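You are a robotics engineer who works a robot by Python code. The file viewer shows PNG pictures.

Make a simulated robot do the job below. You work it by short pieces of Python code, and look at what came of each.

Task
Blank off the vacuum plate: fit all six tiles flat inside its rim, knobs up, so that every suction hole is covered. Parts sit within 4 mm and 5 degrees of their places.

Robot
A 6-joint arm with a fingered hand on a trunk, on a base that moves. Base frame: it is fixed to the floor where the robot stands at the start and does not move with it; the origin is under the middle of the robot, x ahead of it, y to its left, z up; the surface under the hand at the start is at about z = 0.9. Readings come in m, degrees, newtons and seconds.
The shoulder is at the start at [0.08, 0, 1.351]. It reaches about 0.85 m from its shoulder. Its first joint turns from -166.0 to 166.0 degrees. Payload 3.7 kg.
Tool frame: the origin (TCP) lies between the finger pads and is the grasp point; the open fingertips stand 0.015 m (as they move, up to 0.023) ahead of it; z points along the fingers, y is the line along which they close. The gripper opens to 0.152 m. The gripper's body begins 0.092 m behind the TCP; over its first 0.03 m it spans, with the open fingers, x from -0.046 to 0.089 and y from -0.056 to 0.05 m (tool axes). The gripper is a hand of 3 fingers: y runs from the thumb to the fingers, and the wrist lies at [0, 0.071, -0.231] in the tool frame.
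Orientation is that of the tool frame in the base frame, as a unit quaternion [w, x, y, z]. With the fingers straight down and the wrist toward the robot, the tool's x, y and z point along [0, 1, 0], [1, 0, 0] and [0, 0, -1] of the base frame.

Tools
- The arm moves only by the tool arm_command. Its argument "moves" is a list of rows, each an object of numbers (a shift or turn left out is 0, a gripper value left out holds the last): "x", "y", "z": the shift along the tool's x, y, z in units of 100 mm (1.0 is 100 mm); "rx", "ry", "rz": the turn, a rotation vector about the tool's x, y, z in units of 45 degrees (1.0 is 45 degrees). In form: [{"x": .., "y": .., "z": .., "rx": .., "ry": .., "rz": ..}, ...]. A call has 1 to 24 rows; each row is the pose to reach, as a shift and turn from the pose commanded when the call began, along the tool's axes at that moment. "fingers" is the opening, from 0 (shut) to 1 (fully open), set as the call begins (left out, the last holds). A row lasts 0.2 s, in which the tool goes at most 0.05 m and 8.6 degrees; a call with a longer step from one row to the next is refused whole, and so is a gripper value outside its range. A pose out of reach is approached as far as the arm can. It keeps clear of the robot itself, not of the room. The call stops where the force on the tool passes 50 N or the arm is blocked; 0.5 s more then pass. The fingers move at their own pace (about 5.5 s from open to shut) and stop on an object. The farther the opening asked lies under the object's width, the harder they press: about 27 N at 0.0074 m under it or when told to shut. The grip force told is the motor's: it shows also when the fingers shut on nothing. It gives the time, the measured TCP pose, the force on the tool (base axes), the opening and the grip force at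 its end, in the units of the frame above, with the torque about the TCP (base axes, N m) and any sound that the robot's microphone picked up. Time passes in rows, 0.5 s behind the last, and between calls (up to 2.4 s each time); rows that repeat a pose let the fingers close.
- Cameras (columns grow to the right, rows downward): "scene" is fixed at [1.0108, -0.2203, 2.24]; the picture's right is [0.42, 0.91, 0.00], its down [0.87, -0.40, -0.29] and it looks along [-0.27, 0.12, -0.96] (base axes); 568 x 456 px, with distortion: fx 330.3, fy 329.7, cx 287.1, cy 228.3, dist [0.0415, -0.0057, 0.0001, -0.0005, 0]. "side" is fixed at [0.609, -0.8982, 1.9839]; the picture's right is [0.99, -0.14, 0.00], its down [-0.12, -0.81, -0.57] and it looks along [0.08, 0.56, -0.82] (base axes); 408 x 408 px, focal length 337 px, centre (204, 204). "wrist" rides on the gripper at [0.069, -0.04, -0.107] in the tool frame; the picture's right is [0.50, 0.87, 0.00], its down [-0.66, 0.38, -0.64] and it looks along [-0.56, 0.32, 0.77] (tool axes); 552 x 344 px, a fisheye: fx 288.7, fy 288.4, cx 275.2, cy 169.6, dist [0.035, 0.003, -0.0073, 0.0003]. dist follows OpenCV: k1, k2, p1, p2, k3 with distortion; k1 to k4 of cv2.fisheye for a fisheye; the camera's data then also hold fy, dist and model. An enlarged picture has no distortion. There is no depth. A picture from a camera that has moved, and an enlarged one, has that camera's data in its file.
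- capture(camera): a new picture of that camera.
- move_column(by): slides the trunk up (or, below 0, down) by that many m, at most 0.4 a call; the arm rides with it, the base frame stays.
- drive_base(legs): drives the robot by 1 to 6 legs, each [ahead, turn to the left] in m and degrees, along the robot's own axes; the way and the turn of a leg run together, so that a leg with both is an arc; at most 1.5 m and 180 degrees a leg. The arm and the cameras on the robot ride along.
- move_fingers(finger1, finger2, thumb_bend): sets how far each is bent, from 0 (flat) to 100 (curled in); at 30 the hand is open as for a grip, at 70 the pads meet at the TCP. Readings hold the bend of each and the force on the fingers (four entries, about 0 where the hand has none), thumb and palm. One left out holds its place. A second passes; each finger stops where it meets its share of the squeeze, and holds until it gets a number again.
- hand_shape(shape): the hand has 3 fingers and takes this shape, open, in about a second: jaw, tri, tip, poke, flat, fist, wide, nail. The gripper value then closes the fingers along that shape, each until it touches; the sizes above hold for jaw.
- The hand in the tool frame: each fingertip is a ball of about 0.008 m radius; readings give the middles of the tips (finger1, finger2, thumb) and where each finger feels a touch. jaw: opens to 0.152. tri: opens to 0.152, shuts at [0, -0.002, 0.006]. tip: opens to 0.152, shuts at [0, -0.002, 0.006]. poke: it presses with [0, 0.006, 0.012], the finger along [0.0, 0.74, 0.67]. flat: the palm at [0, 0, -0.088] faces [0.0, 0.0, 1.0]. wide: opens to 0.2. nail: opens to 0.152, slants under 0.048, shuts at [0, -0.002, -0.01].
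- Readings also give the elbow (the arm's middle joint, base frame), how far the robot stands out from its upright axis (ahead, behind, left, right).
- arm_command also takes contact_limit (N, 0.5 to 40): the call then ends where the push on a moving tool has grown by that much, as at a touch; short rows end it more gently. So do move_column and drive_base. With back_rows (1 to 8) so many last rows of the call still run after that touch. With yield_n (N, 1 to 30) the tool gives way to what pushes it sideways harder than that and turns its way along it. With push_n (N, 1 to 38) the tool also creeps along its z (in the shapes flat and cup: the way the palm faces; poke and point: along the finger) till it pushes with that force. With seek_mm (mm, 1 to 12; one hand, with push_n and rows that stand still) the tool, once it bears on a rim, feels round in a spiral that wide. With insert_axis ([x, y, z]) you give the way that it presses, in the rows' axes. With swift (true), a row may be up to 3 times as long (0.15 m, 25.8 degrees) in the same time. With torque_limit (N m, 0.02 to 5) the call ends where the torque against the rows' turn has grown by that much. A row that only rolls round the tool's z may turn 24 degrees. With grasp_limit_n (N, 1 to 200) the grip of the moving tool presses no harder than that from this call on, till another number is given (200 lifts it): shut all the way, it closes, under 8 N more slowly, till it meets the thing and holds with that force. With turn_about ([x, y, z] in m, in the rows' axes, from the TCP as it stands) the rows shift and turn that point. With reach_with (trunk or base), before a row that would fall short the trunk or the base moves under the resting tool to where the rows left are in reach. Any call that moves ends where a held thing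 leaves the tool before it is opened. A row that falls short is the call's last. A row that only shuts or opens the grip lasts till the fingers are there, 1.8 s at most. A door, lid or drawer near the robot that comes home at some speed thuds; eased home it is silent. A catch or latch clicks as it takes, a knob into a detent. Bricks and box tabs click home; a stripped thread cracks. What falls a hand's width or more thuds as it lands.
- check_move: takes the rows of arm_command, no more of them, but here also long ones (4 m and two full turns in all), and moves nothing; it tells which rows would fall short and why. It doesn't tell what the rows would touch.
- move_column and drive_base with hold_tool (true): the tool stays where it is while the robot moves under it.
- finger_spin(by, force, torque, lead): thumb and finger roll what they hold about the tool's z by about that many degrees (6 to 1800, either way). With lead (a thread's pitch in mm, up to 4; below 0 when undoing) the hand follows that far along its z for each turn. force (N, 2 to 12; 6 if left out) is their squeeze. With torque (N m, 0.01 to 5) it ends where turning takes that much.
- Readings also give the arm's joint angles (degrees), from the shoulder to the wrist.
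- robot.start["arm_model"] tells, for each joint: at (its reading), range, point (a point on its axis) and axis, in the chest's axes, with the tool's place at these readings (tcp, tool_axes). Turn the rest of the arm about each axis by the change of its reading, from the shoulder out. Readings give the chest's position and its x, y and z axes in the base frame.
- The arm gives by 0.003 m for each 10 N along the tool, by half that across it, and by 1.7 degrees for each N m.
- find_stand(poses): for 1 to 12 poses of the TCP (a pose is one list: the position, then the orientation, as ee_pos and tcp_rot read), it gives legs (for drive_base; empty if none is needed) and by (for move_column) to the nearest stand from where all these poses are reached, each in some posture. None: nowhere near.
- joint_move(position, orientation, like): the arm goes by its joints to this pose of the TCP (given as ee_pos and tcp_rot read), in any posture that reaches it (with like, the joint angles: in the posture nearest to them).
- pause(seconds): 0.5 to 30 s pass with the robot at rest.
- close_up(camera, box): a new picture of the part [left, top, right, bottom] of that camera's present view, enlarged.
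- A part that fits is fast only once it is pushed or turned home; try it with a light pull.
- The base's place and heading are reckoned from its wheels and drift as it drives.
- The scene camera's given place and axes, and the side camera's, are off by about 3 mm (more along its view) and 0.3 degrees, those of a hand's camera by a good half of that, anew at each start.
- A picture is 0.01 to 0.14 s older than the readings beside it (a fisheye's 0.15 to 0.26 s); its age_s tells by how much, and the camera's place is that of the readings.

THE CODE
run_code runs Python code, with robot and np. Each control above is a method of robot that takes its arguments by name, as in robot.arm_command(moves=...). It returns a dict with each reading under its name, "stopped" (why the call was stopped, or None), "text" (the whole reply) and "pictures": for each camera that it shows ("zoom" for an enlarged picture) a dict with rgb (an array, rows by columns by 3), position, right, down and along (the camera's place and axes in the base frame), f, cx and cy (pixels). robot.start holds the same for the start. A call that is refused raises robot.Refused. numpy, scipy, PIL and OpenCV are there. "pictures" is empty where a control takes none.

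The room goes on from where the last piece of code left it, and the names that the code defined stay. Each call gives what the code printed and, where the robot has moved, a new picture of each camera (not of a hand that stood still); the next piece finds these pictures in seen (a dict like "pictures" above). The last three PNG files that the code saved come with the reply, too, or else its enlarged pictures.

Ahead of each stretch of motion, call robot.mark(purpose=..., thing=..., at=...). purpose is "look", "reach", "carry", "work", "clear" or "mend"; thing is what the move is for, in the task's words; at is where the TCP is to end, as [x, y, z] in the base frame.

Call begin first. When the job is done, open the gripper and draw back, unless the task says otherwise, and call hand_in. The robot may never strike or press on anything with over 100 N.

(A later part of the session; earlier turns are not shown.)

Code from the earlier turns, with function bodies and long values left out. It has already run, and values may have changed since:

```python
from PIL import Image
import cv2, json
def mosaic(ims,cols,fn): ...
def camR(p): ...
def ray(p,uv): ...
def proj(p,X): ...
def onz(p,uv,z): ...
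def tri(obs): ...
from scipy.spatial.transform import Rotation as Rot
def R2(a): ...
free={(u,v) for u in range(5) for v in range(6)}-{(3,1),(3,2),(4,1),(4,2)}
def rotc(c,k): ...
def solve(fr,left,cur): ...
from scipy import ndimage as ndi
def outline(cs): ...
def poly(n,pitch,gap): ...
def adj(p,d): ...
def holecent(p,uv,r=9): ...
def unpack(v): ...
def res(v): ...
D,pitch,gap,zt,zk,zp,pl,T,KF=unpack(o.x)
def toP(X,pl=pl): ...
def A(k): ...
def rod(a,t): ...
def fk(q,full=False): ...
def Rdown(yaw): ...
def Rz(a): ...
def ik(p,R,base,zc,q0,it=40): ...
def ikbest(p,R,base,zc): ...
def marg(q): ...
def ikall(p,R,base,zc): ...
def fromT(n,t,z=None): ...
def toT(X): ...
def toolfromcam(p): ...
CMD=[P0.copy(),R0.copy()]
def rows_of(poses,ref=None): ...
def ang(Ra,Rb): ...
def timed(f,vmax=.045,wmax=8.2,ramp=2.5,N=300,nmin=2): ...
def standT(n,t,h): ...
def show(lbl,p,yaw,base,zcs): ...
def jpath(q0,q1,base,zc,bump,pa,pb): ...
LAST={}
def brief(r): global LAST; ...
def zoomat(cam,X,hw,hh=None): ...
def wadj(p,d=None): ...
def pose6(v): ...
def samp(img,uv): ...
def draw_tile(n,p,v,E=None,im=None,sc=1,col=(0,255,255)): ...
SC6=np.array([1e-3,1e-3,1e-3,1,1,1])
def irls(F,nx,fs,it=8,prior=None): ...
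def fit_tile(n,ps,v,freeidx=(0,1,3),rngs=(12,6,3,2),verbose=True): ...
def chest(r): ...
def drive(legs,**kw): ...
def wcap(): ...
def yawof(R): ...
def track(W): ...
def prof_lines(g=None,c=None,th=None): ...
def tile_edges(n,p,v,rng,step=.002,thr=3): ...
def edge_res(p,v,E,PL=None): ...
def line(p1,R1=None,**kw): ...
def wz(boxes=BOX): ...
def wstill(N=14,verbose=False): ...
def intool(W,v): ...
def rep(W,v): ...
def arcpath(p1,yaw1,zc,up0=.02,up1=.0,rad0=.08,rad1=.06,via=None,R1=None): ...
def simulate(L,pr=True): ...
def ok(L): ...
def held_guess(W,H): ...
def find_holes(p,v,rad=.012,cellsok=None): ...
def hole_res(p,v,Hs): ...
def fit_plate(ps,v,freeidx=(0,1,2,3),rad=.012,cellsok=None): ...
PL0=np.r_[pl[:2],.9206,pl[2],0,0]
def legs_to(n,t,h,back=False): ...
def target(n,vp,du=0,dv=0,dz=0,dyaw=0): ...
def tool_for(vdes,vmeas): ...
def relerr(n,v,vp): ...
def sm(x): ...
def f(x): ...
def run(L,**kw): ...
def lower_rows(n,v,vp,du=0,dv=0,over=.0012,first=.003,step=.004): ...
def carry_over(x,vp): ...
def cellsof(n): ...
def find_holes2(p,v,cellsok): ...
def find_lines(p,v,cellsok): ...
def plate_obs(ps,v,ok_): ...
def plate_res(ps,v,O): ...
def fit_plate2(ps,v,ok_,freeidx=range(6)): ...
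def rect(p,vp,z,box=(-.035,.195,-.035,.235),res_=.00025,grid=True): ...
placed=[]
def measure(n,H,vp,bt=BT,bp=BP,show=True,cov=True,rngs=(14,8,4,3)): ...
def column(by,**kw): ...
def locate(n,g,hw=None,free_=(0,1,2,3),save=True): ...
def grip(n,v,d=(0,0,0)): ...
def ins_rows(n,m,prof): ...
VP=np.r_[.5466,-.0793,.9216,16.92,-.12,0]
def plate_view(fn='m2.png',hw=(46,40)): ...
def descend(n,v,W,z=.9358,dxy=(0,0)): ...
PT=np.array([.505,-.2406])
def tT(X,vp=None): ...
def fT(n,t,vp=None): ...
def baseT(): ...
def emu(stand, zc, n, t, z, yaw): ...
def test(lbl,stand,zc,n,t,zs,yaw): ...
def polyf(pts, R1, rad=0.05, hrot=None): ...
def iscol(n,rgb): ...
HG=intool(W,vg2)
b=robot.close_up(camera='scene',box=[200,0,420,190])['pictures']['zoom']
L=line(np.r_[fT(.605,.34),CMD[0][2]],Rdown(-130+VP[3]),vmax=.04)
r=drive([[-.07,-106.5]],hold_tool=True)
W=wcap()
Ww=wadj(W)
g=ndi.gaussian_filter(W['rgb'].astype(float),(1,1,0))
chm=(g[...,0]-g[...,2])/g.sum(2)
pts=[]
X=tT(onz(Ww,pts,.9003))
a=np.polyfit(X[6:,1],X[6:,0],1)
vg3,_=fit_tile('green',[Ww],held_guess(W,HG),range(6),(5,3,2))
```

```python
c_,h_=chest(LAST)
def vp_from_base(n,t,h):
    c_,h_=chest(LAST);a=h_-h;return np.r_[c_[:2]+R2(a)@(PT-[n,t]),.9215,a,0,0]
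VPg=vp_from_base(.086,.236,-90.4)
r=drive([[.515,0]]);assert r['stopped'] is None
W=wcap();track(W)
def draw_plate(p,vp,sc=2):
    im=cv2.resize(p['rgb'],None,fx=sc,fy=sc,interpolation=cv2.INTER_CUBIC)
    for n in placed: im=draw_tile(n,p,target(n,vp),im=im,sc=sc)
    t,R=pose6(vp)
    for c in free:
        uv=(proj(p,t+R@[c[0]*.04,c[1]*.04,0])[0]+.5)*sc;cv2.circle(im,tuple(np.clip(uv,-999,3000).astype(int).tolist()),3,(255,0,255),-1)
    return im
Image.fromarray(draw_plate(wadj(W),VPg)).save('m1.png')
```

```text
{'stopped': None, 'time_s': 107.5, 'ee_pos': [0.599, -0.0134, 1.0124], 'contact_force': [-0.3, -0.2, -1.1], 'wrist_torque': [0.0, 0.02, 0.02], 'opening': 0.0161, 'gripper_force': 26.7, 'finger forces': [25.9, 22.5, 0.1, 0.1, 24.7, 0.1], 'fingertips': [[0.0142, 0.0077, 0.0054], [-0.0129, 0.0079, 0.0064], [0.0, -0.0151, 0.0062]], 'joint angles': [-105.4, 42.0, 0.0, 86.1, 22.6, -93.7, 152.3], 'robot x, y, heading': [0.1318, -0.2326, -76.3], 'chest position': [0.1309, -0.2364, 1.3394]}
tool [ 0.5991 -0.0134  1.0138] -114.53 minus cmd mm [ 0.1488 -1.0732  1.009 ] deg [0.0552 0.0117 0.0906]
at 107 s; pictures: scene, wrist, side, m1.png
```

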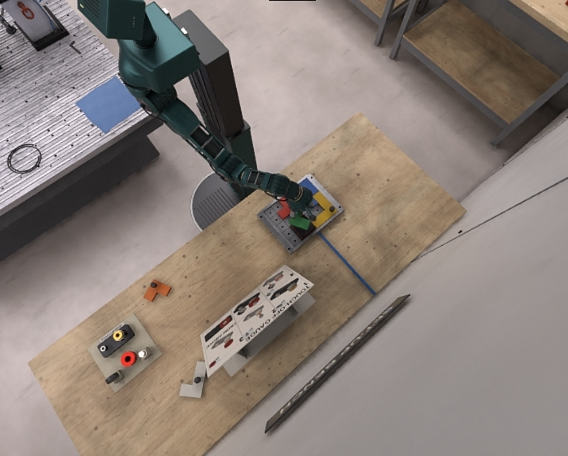

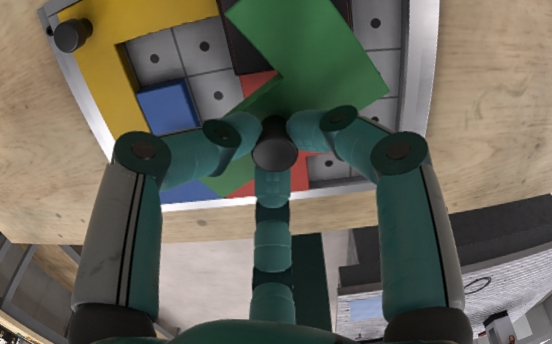

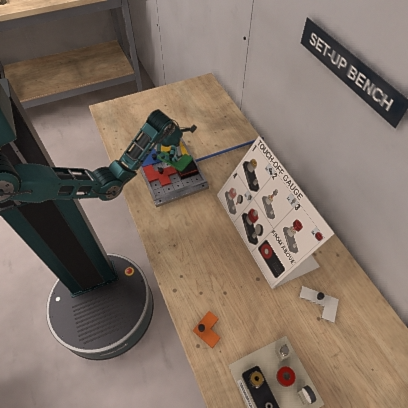

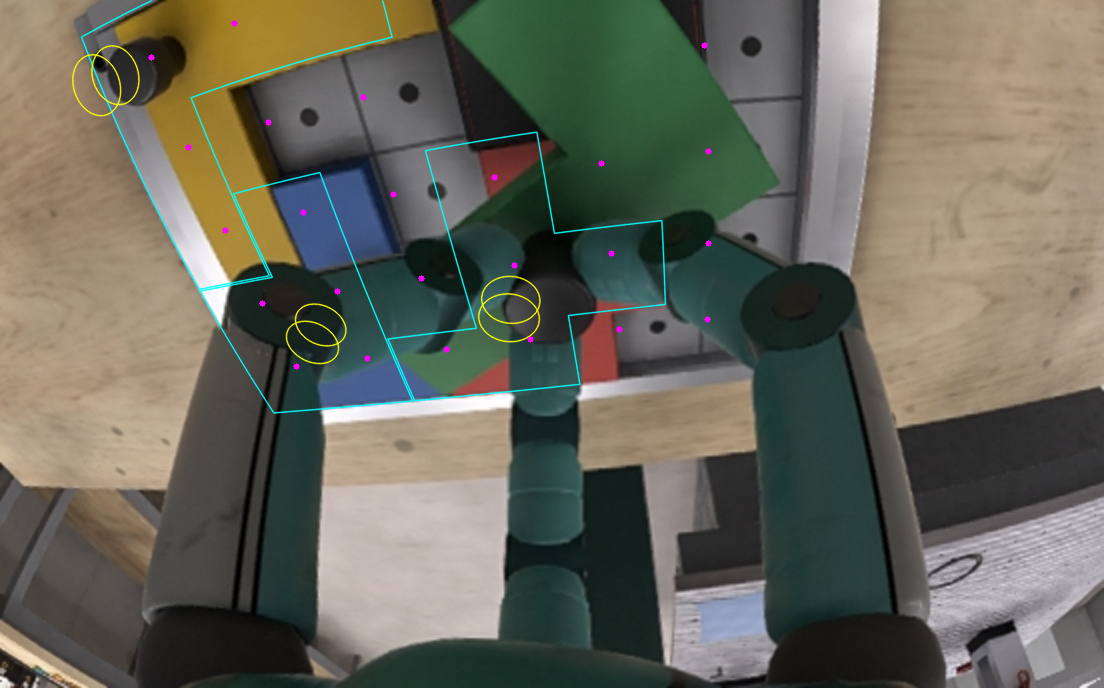

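```python
def plate_from(p,vp,Hs):
    vp=vp.copy();Hs=[(c,np.array(u,float),0) for c,u in Hs]
    def F(x):
        w_=vp.copy();w_[[0,1,3]]+=x*SC6[[0,1,3]];return hole_res(p,w_,Hs)
    x,r=irls(F,3,1,prior=np.full(3,1e-5));vp[[0,1,3]]+=x*SC6[[0,1,3]];print(vp,np.abs(r).max());return vp
VP=plate_from(wadj(W),VPg,[((3,4),(154,58)),((3,3),(204,46)),((2,3),(218,95)),((3,0),(375,23)),((0,1),(328.5,163))])
BTg=[[200,0,400,125],[180,90,370,240]];BPg=[[100,0,250,130],[340,0,470,150]]
m=measure('green',intool(Ww,vg3) if False else HG,VP,BTg,BPg,cov=False)
def fixed_check(n,m):
    t,R=pose6(m['v']);tp,Rp=pose6(m['vp']);t0,R0_=pose6(PL0);X=t0+R0_@Rp.T@(t-tp);g=np.r_[X,m['v'][3]-m['vp'][3]+PL0[3],m['v'][4:]]
    ps=[adj(zoomat('scene',X,38,30),D['scene']),adj(zoomat('side',X,30),D['side'])]
    v,Es=fit_tile(n,ps,g,(0,1,2,3),(14,8,4,2));relerr(n,v,PL0);mosaic([draw_tile(n,p,v,E) for p,E in zip(ps,Es)],2,'fc.png');return v
PL0,_=fit_plate2([A(('plate','scene')),A(('plate','side'))]+[A(('pl%d'%i,c)) for i in range(4) for c in('scene','side')],PL0,free,(0,1,2,3))
vfc=fixed_check('green',m)
VP=m['vp'].copy();print(baseT())
```

```text
[ 0.5332 -0.1082  0.9215 14.4682  0.      0.    ] 0.3822370075951085
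tool [ 0.5991 -0.0134  1.0138] -114.53 minus cmd mm [ 0.1488 -1.0732  1.009 ] deg [0.0552 0.0117 0.0906]
green [ 0.5988 -0.0144  0.9927 45.0186  0.3278  0.5254] pts [94, 47] of 142 med 0.11
in tool mm [ 0.2  1.  21.1] up axis deg [0.43 0.07] rel yaw 159.54
plate [ 0.5329 -0.1087  0.9213 14.569  -0.0949 -0.082 ] [(3, 14), (1, 14), (2, 20), (2, 4)] med 0.06
green off its place: u,v,z mm [  7.62 -45.39  59.49] rot u,v,z deg [  0.26   0.73 -59.55]
plate [ 0.5501 -0.0953  0.9203 16.1201  0.      0.    ] [(21, 273), (7, 268), (11, 137), (11, 139), (9, 107), (5, 74), (4, 33), (9, 104), (10, 123), (4, 60)] med 0.36
green [ 0.6137  0.0019  0.9923 46.3809  0.3278  0.5254] pts [93, 142] of 237 med 0.24
green off its place: u,v,z mm [  8.13 -44.26  59.97] rot u,v,z deg [  0.2    0.62 -59.74]
[  0.0838  -0.263  -90.7176]
at 107 s; pictures: m1.png, fc.png
```

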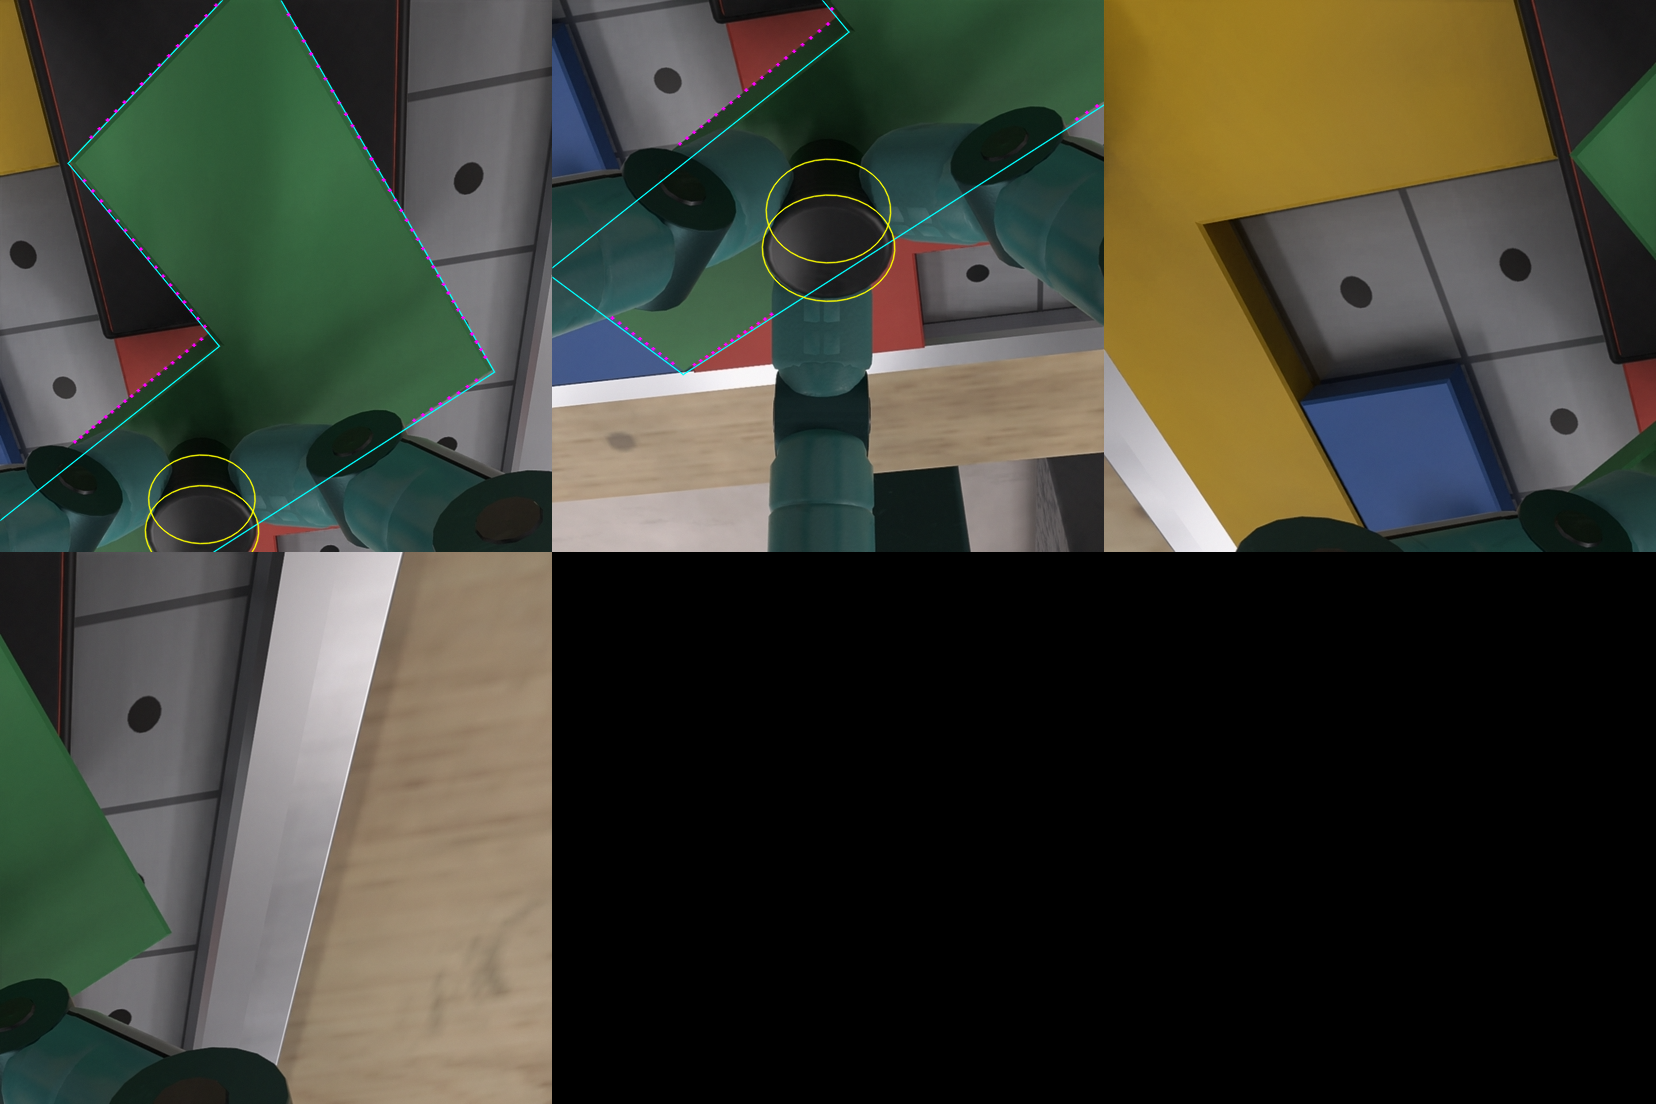

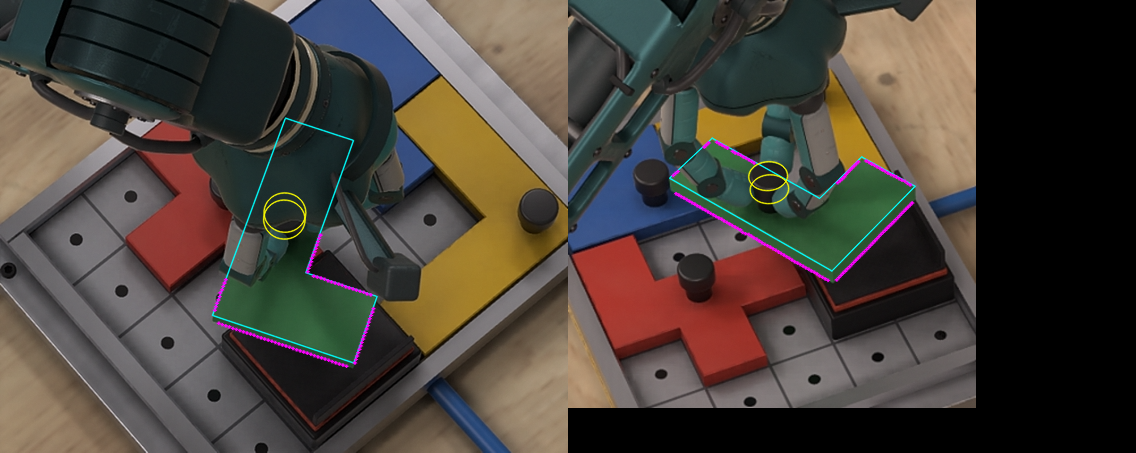

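```python
pg,Rg=tool_for(target('green',VP,0,.0012,.0165),m['v'])
p0=CMD[0].copy();Ra=CMD[1].copy();rv=Rot.from_matrix(Rg@Ra.T).as_rotvec()
hs=[.03,.12,.25,.39,.53,.67,.80,.91,.98,1,1,1];dzs=[59,58,56.5,55,53,51,49,47,43,33,21,16.5]
L=[(np.r_[p0[:2]+(pg-p0)[:2]*h,pg[2]+(z-16.5)*1e-3],Rot.from_rotvec(rv*h).as_matrix()@Ra) for h,z in zip(hs,dzs)];L+=L[-1:]*3;simulate(L);ok(L)
r=run(L)
BPg=[[0,0,240,140],[340,0,552,170]]
m=measure('green',m['H'],VP,BTg,BPg,cov=False)
vfc=fixed_check('green',m)
```

```text
[ 0.5983 -0.0111  1.0122] -112.8 [-106.   42.   86.   23.  -94.  151.] 0.1
[ 0.5964 -0.0073  1.0112] -107.5 [-105.   43.   84.   26.  -95.  147.] 0.0
[ 0.5937 -0.0018  1.0097] -99.7 [-105.   44.   82.   30.  -97.  140.] 0.0
[0.5907 0.0041 1.0082] -91.4 [-106.   45.   79.   34.  -99.  134.] 0.0
[0.5878 0.01   1.0062] -83.1 [-106.   46.   75.   37. -101.  127.] 0.0
[0.5848 0.0159 1.0042] -74.7 [-106.   48.   71.   40. -103.  120.] 0.0
[0.5821 0.0214 1.0022] -67.0 [-107.   50.   67.   41. -106.  113.] 0.0
[0.5797 0.026  1.0002] -60.4 [-107.   51.   64.   42. -108.  107.] 0.0
[0.5783 0.029  0.9962] -56.3 [-108.   52.   61.   42. -109.  103.] 0.0
[0.5778 0.0298 0.9862] -55.1 [-108.   52.   59.   42. -108.  101.] 0.0
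[0.5778 0.0298 0.9742] -55.1 [-108.   51.   58.   42. -106.  100.] 0.0
[0.5778 0.0298 0.9697] -55.1 [-108.   51.   57.   42. -106.   99.] 0.0
[0.5778 0.0298 0.9697] -55.1 [-108.   51.   57.   42. -106.   99.] 0.0
[0.5778 0.0298 0.9697] -55.1 [-108.   51.   57.   42. -106.   99.] 0.0
[0.5778 0.0298 0.9697] -55.1 [-108.   51.   57.   42. -106.   99.] 0.0
every row is in reach
{'stopped': None, 'time_s': 111.0, 'ee_pos': [0.5774, 0.0294, 0.9702], 'contact_force': [0.1, -0.2, -0.9], 'wrist_torque': [0.0, 0.02, 0.0], 'opening': 0.0162, 'gripper_force': 26.8, 'finger forces': [25.7, 21.3, 0.0, 0.1, 24.7, 0.0], 'fingertips': [[0.0142, 0.0077, 0.0054], [-0.0129, 0.0079, 0.0064], [0.0, -0.0151, 0.0062]], 'joint angles': [-107.5, 50.7, 0.0, 57.7, 41.7, -106.0, 99.0], 'robot x, y, heading': [0.1318, -0.2326, -76.2], 'chest position': [0.131, -0.2369, 1.3394]}
mean force: [0.04, 0.03, -1.01]
tool [0.578  0.0276 0.9704] -55.05 minus cmd mm [ 0.1181 -2.1825  0.6786] deg [-0.0048 -0.0342  0.0175]
green [  0.5789   0.0269   0.9493 104.5013  -0.4216  -0.3639] pts [78, 43] of 121 med 0.07
in tool mm [ 0.2  1.  21. ] up axis deg [ 0.45 -0.29] rel yaw 159.55
plate [ 0.5336 -0.1104  0.9213 14.5516  0.1527  0.0924] [(0, 0), (1, 9), (0, 0), (2, 18)] med 0.08
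green off its place: u,v,z mm [-1.65  1.56 15.79] rot u,v,z deg [-0.67 -0.3  -0.05]
green [  0.5917   0.0437   0.9485 105.9826  -0.4216  -0.3639] pts [96, 96] of 200 med 0.11
green off its place: u,v,z mm [-1.44  2.06 16.22] rot u,v,z deg [-0.51 -0.23 -0.14]
at 111 s; pictures: scene, wrist, side, m1.png, fc.png
```

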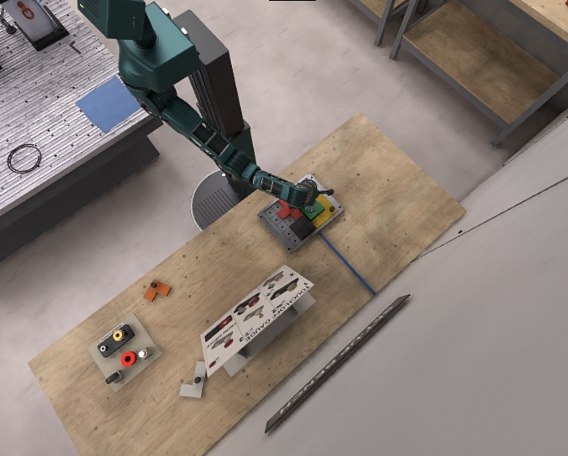

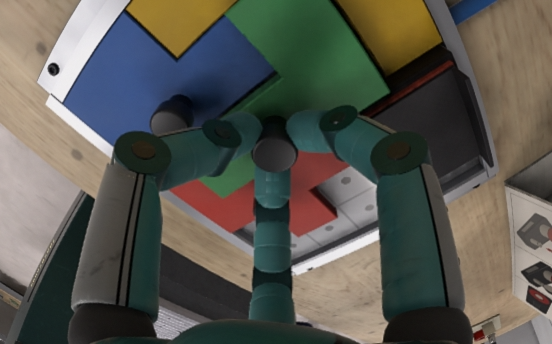

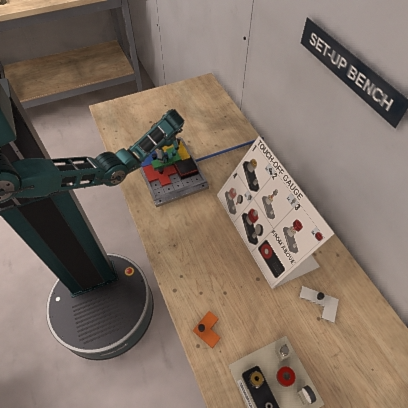

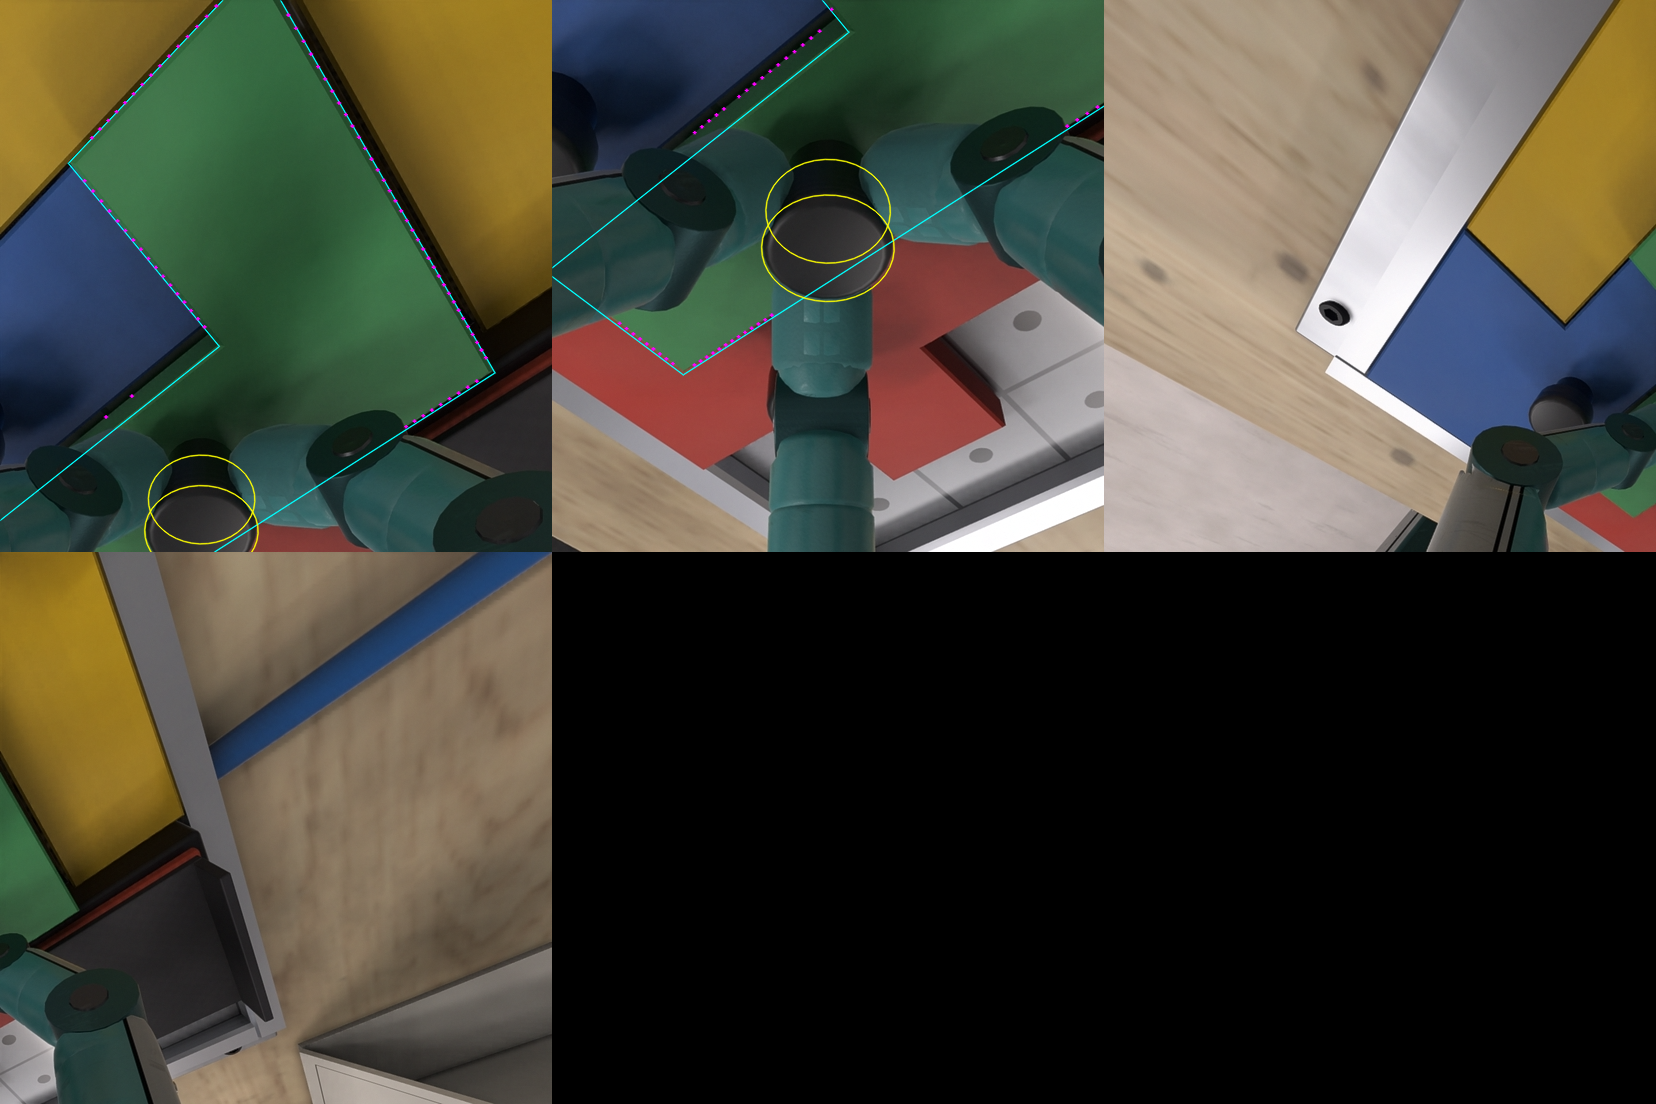

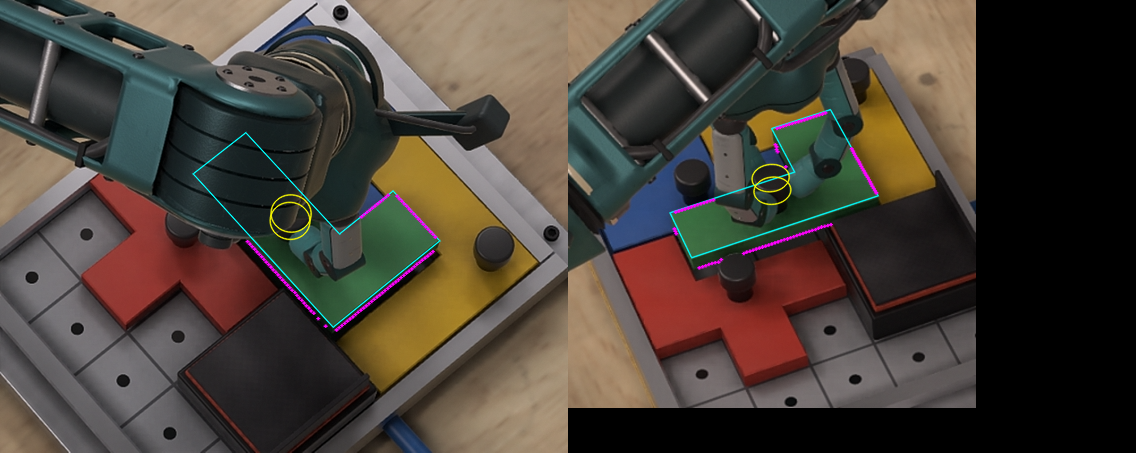

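```python
m['vp'][4:]=m['vp'][4:]
L=ins_rows('green',m,[(.1,0,15),(.1,0,13),(.1,0,9.5),(.1,0,5),(.1,0,1),(.1,0,-1.8)]);L+=L[-1:]*2
r=run(L,contact_limit=6)
m2=measure('green',m['H'],m['vp'],BTg,BPg,cov=False)
vfc=fixed_check('green',m2)
```

```text
{'stopped': None, 'time_s': 113.1, 'ee_pos': [0.5798, 0.0282, 0.9536], 'contact_force': [0.3, -0.2, 1.1], 'wrist_torque': [-0.01, 0.02, 0.0], 'opening': 0.0162, 'gripper_force': 26.9, 'finger forces': [26.1, 21.6, 0.0, 0.0, 24.8, 0.1], 'fingertips': [[0.0142, 0.0077, 0.0054], [-0.0129, 0.0079, 0.0064], [0.0, -0.0151, 0.0062]], 'joint angles': [-107.0, 50.5, 0.0, 54.3, 41.8, -103.4, 96.2], 'robot x, y, heading': [0.1318, -0.2326, -76.2], 'chest position': [0.1297, -0.2353, 1.3406]}
mean force: [-0.27, -0.12, 1.57]
tool [0.5814 0.0287 0.9535] -55.02 minus cmd mm [1.3209 0.0831 1.3357] deg [ 0.1422 -0.3247 -0.0064]
green [  0.5827   0.0279   0.9327 104.487    2.5005   0.6843] pts [73, 23] of 101 med 0.3
in tool mm [ 0.4  1.5 20.7] up axis deg [-0.09  2.01] rel yaw 159.51
plate [ 0.5342 -0.1087  0.9204 14.6083  0.1709 -0.0131] [(0, 0), (0, 6), (0, 0), (2, 16)] med 0.11
green off its place: u,v,z mm [ 1.42  0.01 -0.11] rot u,v,z deg [ 2.43  0.09 -0.12]
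green [  0.5935   0.0453   0.937  105.8471   2.5005   0.6843] pts [68, 58] of 153 med 0.22
green off its place: u,v,z mm [0.76 3.02 4.68] rot u,v,z deg [ 2.59 -0.03 -0.27]
at 113 s; pictures: scene, wrist, side, m1.png, fc.png
```

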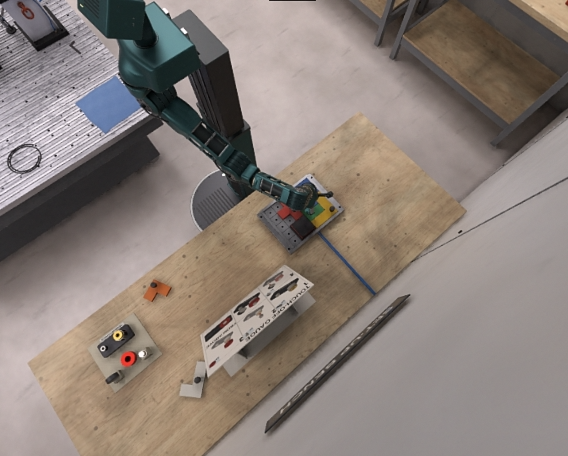

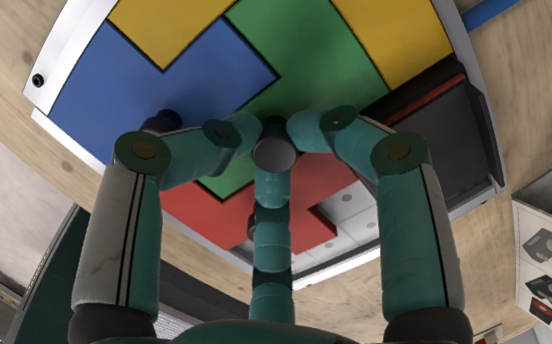

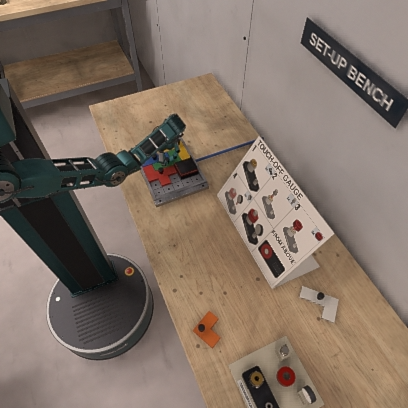

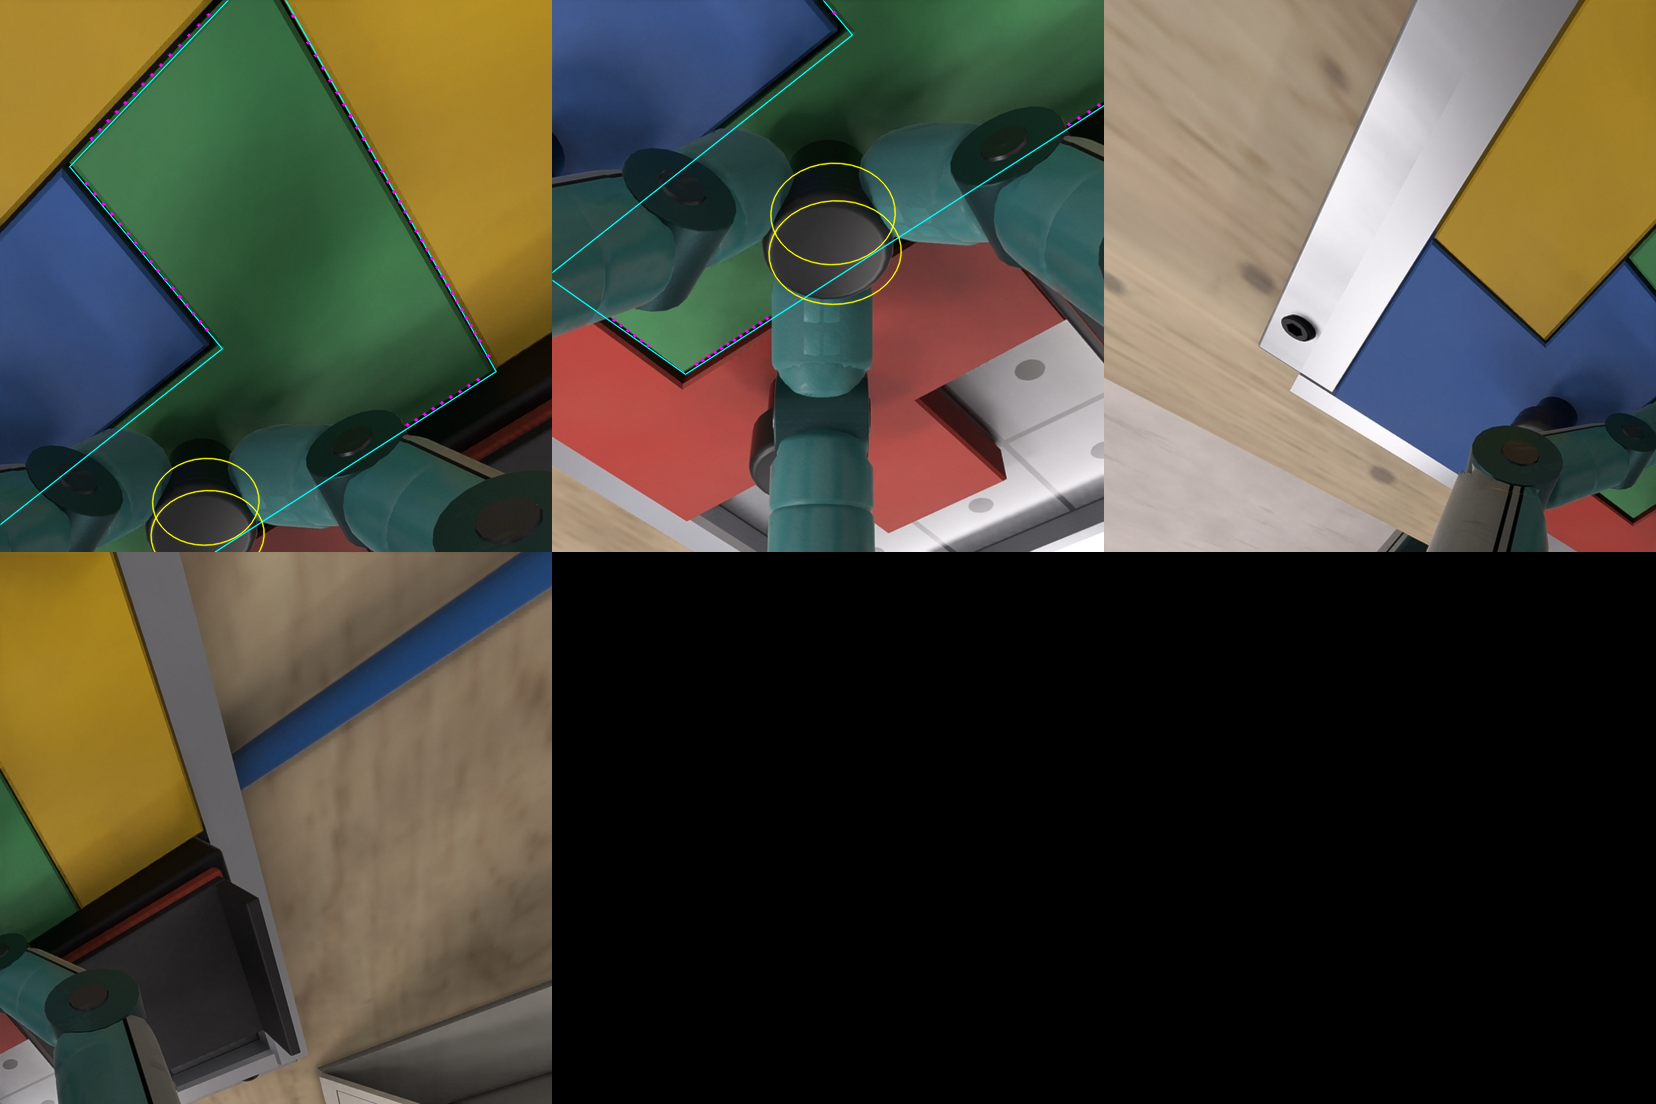

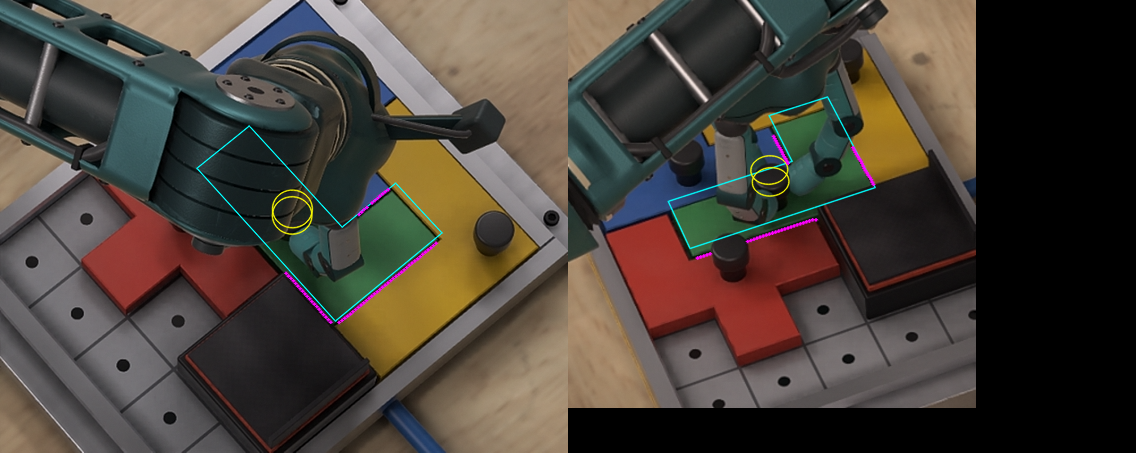

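```python
placed.append('green');VP=np.r_[.5333,-.1088,.9212,14.57,0,0]
S1=adj(robot.capture(camera='scene')['pictures']['scene'],D['scene']);S2=adj(robot.capture(camera='side')['pictures']['side'],D['side'])
for u,v in[((118,335),(257,378)),((128,359),(286,376)),((143,354),(285,347)),((110,379),(308,392))]:print('gauge part',toT(tri([(S1,u),(S2,v)])[0]))
L=[(CMD[0].copy(),CMD[1].copy())]+timed(arcpath(np.r_[fT(.625,-.40),1.02],-150+VP[3],1.02,up0=.03,rad0=.06),vmax=.04);simulate(L);ok(L)
robot.mark(purpose='clear',thing='green tile',at=list(map(float,L[-1][0])))
r=run(L,fingers=.195)
_=plate_view('pv3.png');print(baseT())
```

```text
gauge part [[ 0.5229 -0.9746  0.9604]]
gauge part [[ 0.6074 -1.003   0.9256]]
gauge part [[ 0.6359 -0.9396  0.9618]]
gauge part [[ 0.6309 -1.0631  0.9704]]
[0.5801 0.0286 0.9521] -55.0 [-107.   51.   54.   42. -103.   96.] 0.0
[0.5801 0.0286 0.9596] -55.0 [-107.   51.   55.   42. -104.   97.] 0.1
[0.5801 0.0286 0.9822] -55.0 [-107.   52.   58.   43. -107.  100.] 0.0
[0.5868 0.0125 1.0119] -60.0 [-105.   52.   64.   44. -110.  107.] 0.0
[ 0.5973 -0.0125  1.0193] -67.7 [-102.   50.   70.   43. -110.  113.] 0.0
[ 0.6078 -0.0376  1.02  ] -75.4 [ -99.   48.   74.   43. -109.  118.] 0.0
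[ 0.6182 -0.0626  1.02  ] -83.1 [ -97.   47.   77.   41. -107.  122.] 0.0
[ 0.6287 -0.0876  1.02  ] -90.8 [ -94.   46.   80.   40. -106.  126.] 0.0
[ 0.6392 -0.1127  1.02  ] -98.5 [ -91.   45.   82.   38. -104.  130.] 0.0
[ 0.6497 -0.1377  1.02  ] -106.2 [ -89.   44.   83.   35. -102.  134.] 0.0
[ 0.6602 -0.1628  1.02  ] -113.9 [ -86.   44.   84.   33. -101.  138.] 0.0
[ 0.6707 -0.1878  1.02  ] -121.6 [-84.  44.  84.  30. -99. 142.] 0.0
[ 0.6812 -0.2129  1.02  ] -129.3 [-81.  44.  84.  27. -96. 145.] 0.0
[ 0.6874 -0.2279  1.02  ] -133.9 [-80.  44.  84.  26. -95. 148.] 0.0
[ 0.6895 -0.2329  1.02  ] -135.4 [-80.  44.  84.  25. -95. 148.] 0.0
every row is in reach
{'stopped': None, 'time_s': 117.4, 'ee_pos': [0.6886, -0.2331, 1.0195], 'contact_force': [-0.3, -0.7, 0.1], 'wrist_torque': [0.0, -0.01, 0.04], 'opening': 0.0296, 'gripper_force': 0.0, 'finger forces': [0.1, 0.0, 0.0, 0.0, 0.0, 0.1], 'fingertips': [[0.0203, 0.0121, 0.0059], [-0.0197, 0.0124, 0.0056], [0.0003, -0.0235, 0.0063]], 'joint angles': [-79.6, 43.7, 0.0, 83.9, 25.3, -94.9, 148.5], 'robot x, y, heading': [0.1318, -0.2326, -76.2], 'chest position': [0.1299, -0.2353, 1.3405]}
[  0.0828  -0.2616 -90.7186]
at 117 s; pictures: scene, wrist, side, pv3.png
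```

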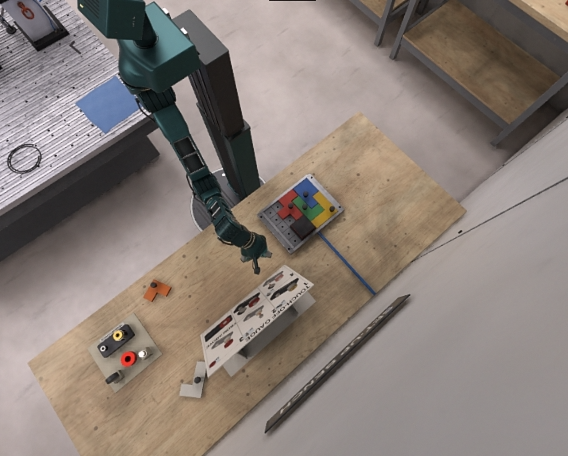

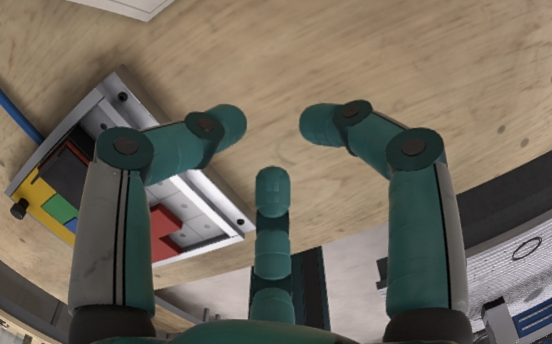

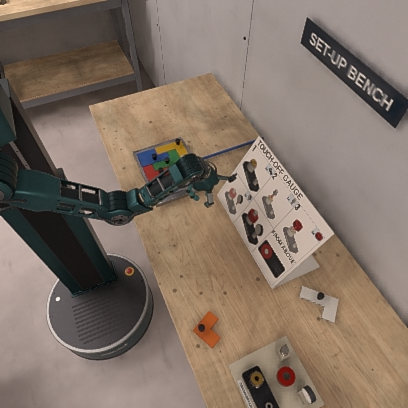

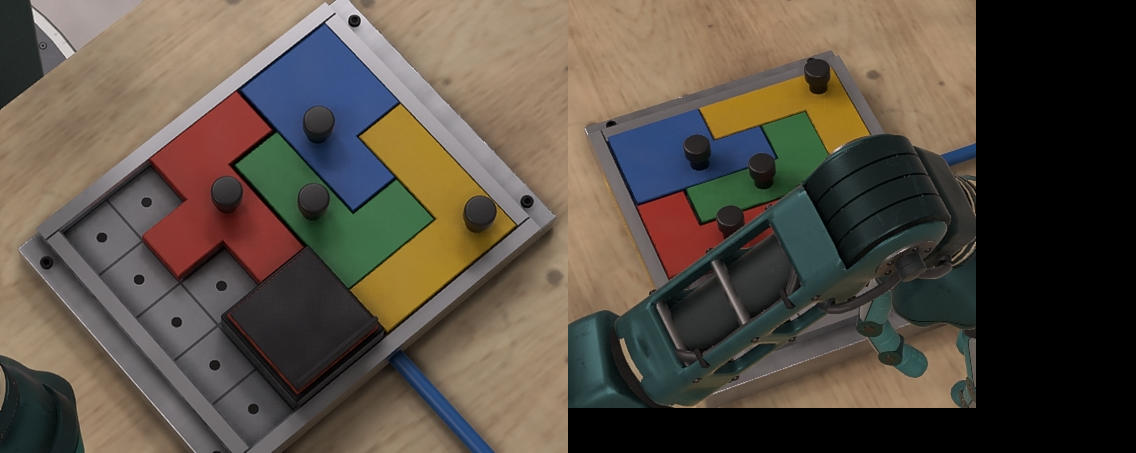

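```python
vw=carry_over(T['white'],VP)
robot.mark(purpose='reach',thing='white tile',at=[*map(float,vw[:2]),.936])
r=drive([[.46,0]]);assert r['stopped'] is None;print(baseT())
vo,W=locate('orange',carry_over(T['orange'],VP),free_=(0,1,3));print(carry_over(T['orange'],VP))
def vp_from_tile(n,v):
    a=v[3]-T[n][2];return np.r_[v[:2]+R2(a)@(pl[:2]-T[n][:2]),.9212,pl[2]+a,0,0]
VPo=vp_from_tile('orange',vo);c_,h_=chest(LAST);print(VPo,tT(c_,VPo),h_-VPo[3],tT(CMD[0],VPo))
```

```text
{'stopped': None, 'time_s': 120.3, 'ee_pos': [0.8084, -0.6841, 1.0201], 'contact_force': [0.0, 0.0, -0.1], 'wrist_torque': [-0.02, 0.03, 0.01], 'opening': 0.0296, 'gripper_force': 0.0, 'finger forces': [0.0, 0.1, 0.1, 0.0, 0.0, 0.0], 'fingertips': [[0.0203, 0.0121, 0.0059], [-0.0197, 0.0124, 0.0056], [0.0003, -0.0235, 0.0063]], 'joint angles': [-79.7, 43.7, 0.0, 84.0, 25.3, -95.0, 148.5], 'robot x, y, heading': [0.2508, -0.6932, -75.4], 'chest position': [0.2489, -0.6906, 1.3395]}
[  0.0834  -0.7321 -90.1989]
orange [ 0.6148 -0.6492  0.9126 39.5667  0.      0.    ] pts [89] of 90 med 0.13
in tool mm [-160.4  110.3  108.2] up axis deg [-0.06  0.13] rel yaw 174.36
[ 0.6116 -0.6468  0.9126 39.9564  0.      0.    ]
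[ 0.5402 -0.1107  0.9212 14.1803  0.      0.    ] [ 0.0805 -0.7315] -89.8091466366482 [ 0.6249 -0.8613]
at 120 s; pictures: scene, wrist, side, m1.png
```

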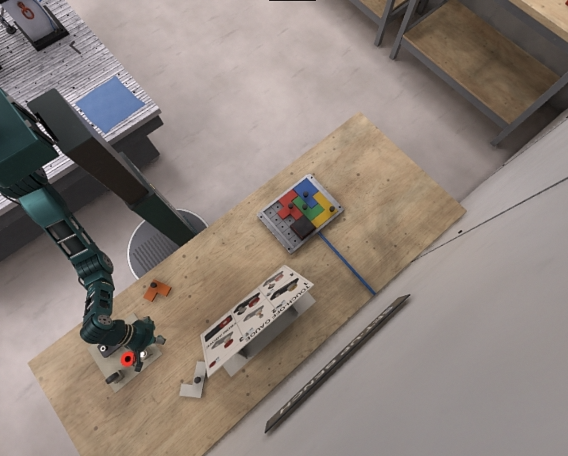

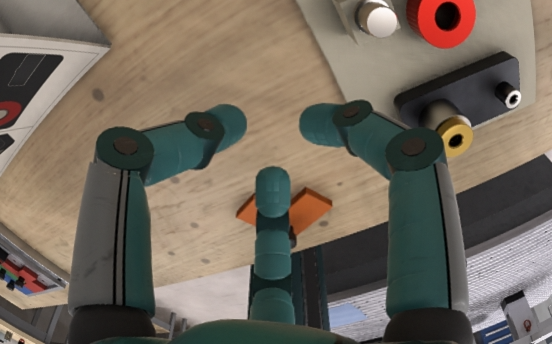

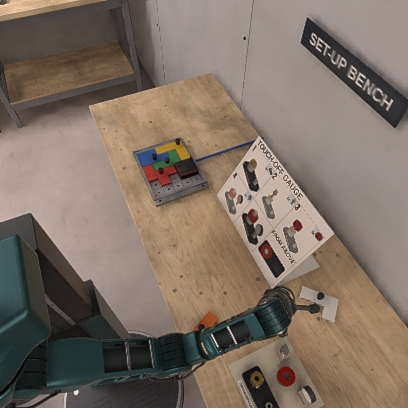

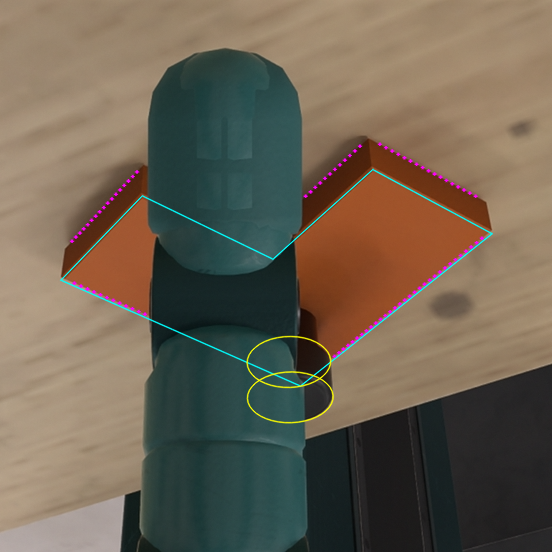

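```python
r=drive([[.10,60]],hold_tool=True);assert r['stopped'] is None
vo,W=locate('orange',vo,free_=(0,1,3));CMD[0],CMD[1]=toolfromcam(W)
VP=vp_from_tile('orange',vo);print(baseT(),tT(CMD[0]),yawof(CMD[1])-VP[3])
vw=carry_over(T['white'],VP);yw=vw[3]-(VP[3]+180)+VP[3]+90;print(vw,yw)
c_,h_=chest(LAST)
for zc in(1.24,1.27,1.3):print(zc,[np.round(q) for q in ikbest([*vw[:2],.936],Rdown(yw),(c_[0],c_[1],h_),zc)])
a=adj(zoomat('scene',np.r_[T['white'][:2],.912],38,30),D['scene']);b=adj(zoomat('side',np.r_[T['white'][:2],.912],30),D['side'])
v,Es=fit_tile('white',[a,b],[*T['white'][:2],.9128,T['white'][2],0,0],(0,1,3),(5,3));print(T['white'])
Ww=wadj(W);print(proj(Ww,np.r_[fT(.7125,-.756),.905]))
```

```text
{'stopped': None, 'time_s': 129.4, 'ee_pos': [0.8109, -0.6809, 1.0188], 'contact_force': [1.1, -0.3, 0.7], 'wrist_torque': [0.02, 0.02, 0.0], 'opening': 0.0296, 'gripper_force': 0.0, 'finger forces': [0.1, 0.0, 0.1, 0.1, 0.0, 0.0], 'fingertips': [[0.0203, 0.0121, 0.0059], [-0.0197, 0.0124, 0.0056], [0.0003, -0.0235, 0.0063]], 'joint angles': [-22.9, 27.7, 0.0, 117.7, 25.2, -110.0, 158.4], 'robot x, y, heading': [0.3239, -0.7674, -14.6], 'chest position': [0.3218, -0.7649, 1.3394]}
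orange [ 0.6185 -0.6472  0.9126 40.4167  0.      0.    ] pts [89] of 90 med 0.46
in tool mm [-160.6  110.3  108.1] up axis deg [-0.24 -0.07] rel yaw 174.37
[  0.1284  -0.8177 -29.6794] [ 0.6228 -0.8622] -148.98064648680884
[  1.0108  -0.6107   0.9126 -31.6057   0.       0.    ] -121.60568117068905
1.24 [array([-26.,  65.,  41.,  29., -78., 134.])]
1.27 [array([-26.,  64.,  37.,  29., -73., 131.])]
1.3 [array([-26.,  64.,  30.,  31., -68., 128.])]
white [  1.0342  -0.5878   0.9128 -30.6744   0.       0.    ] pts [91, 81] of 203 med 0.15
[  1.0342  -0.5876 -30.519 ]
[[111.4701  45.8395]]
at 129 s; pictures: scene, wrist, side, m1.png
```

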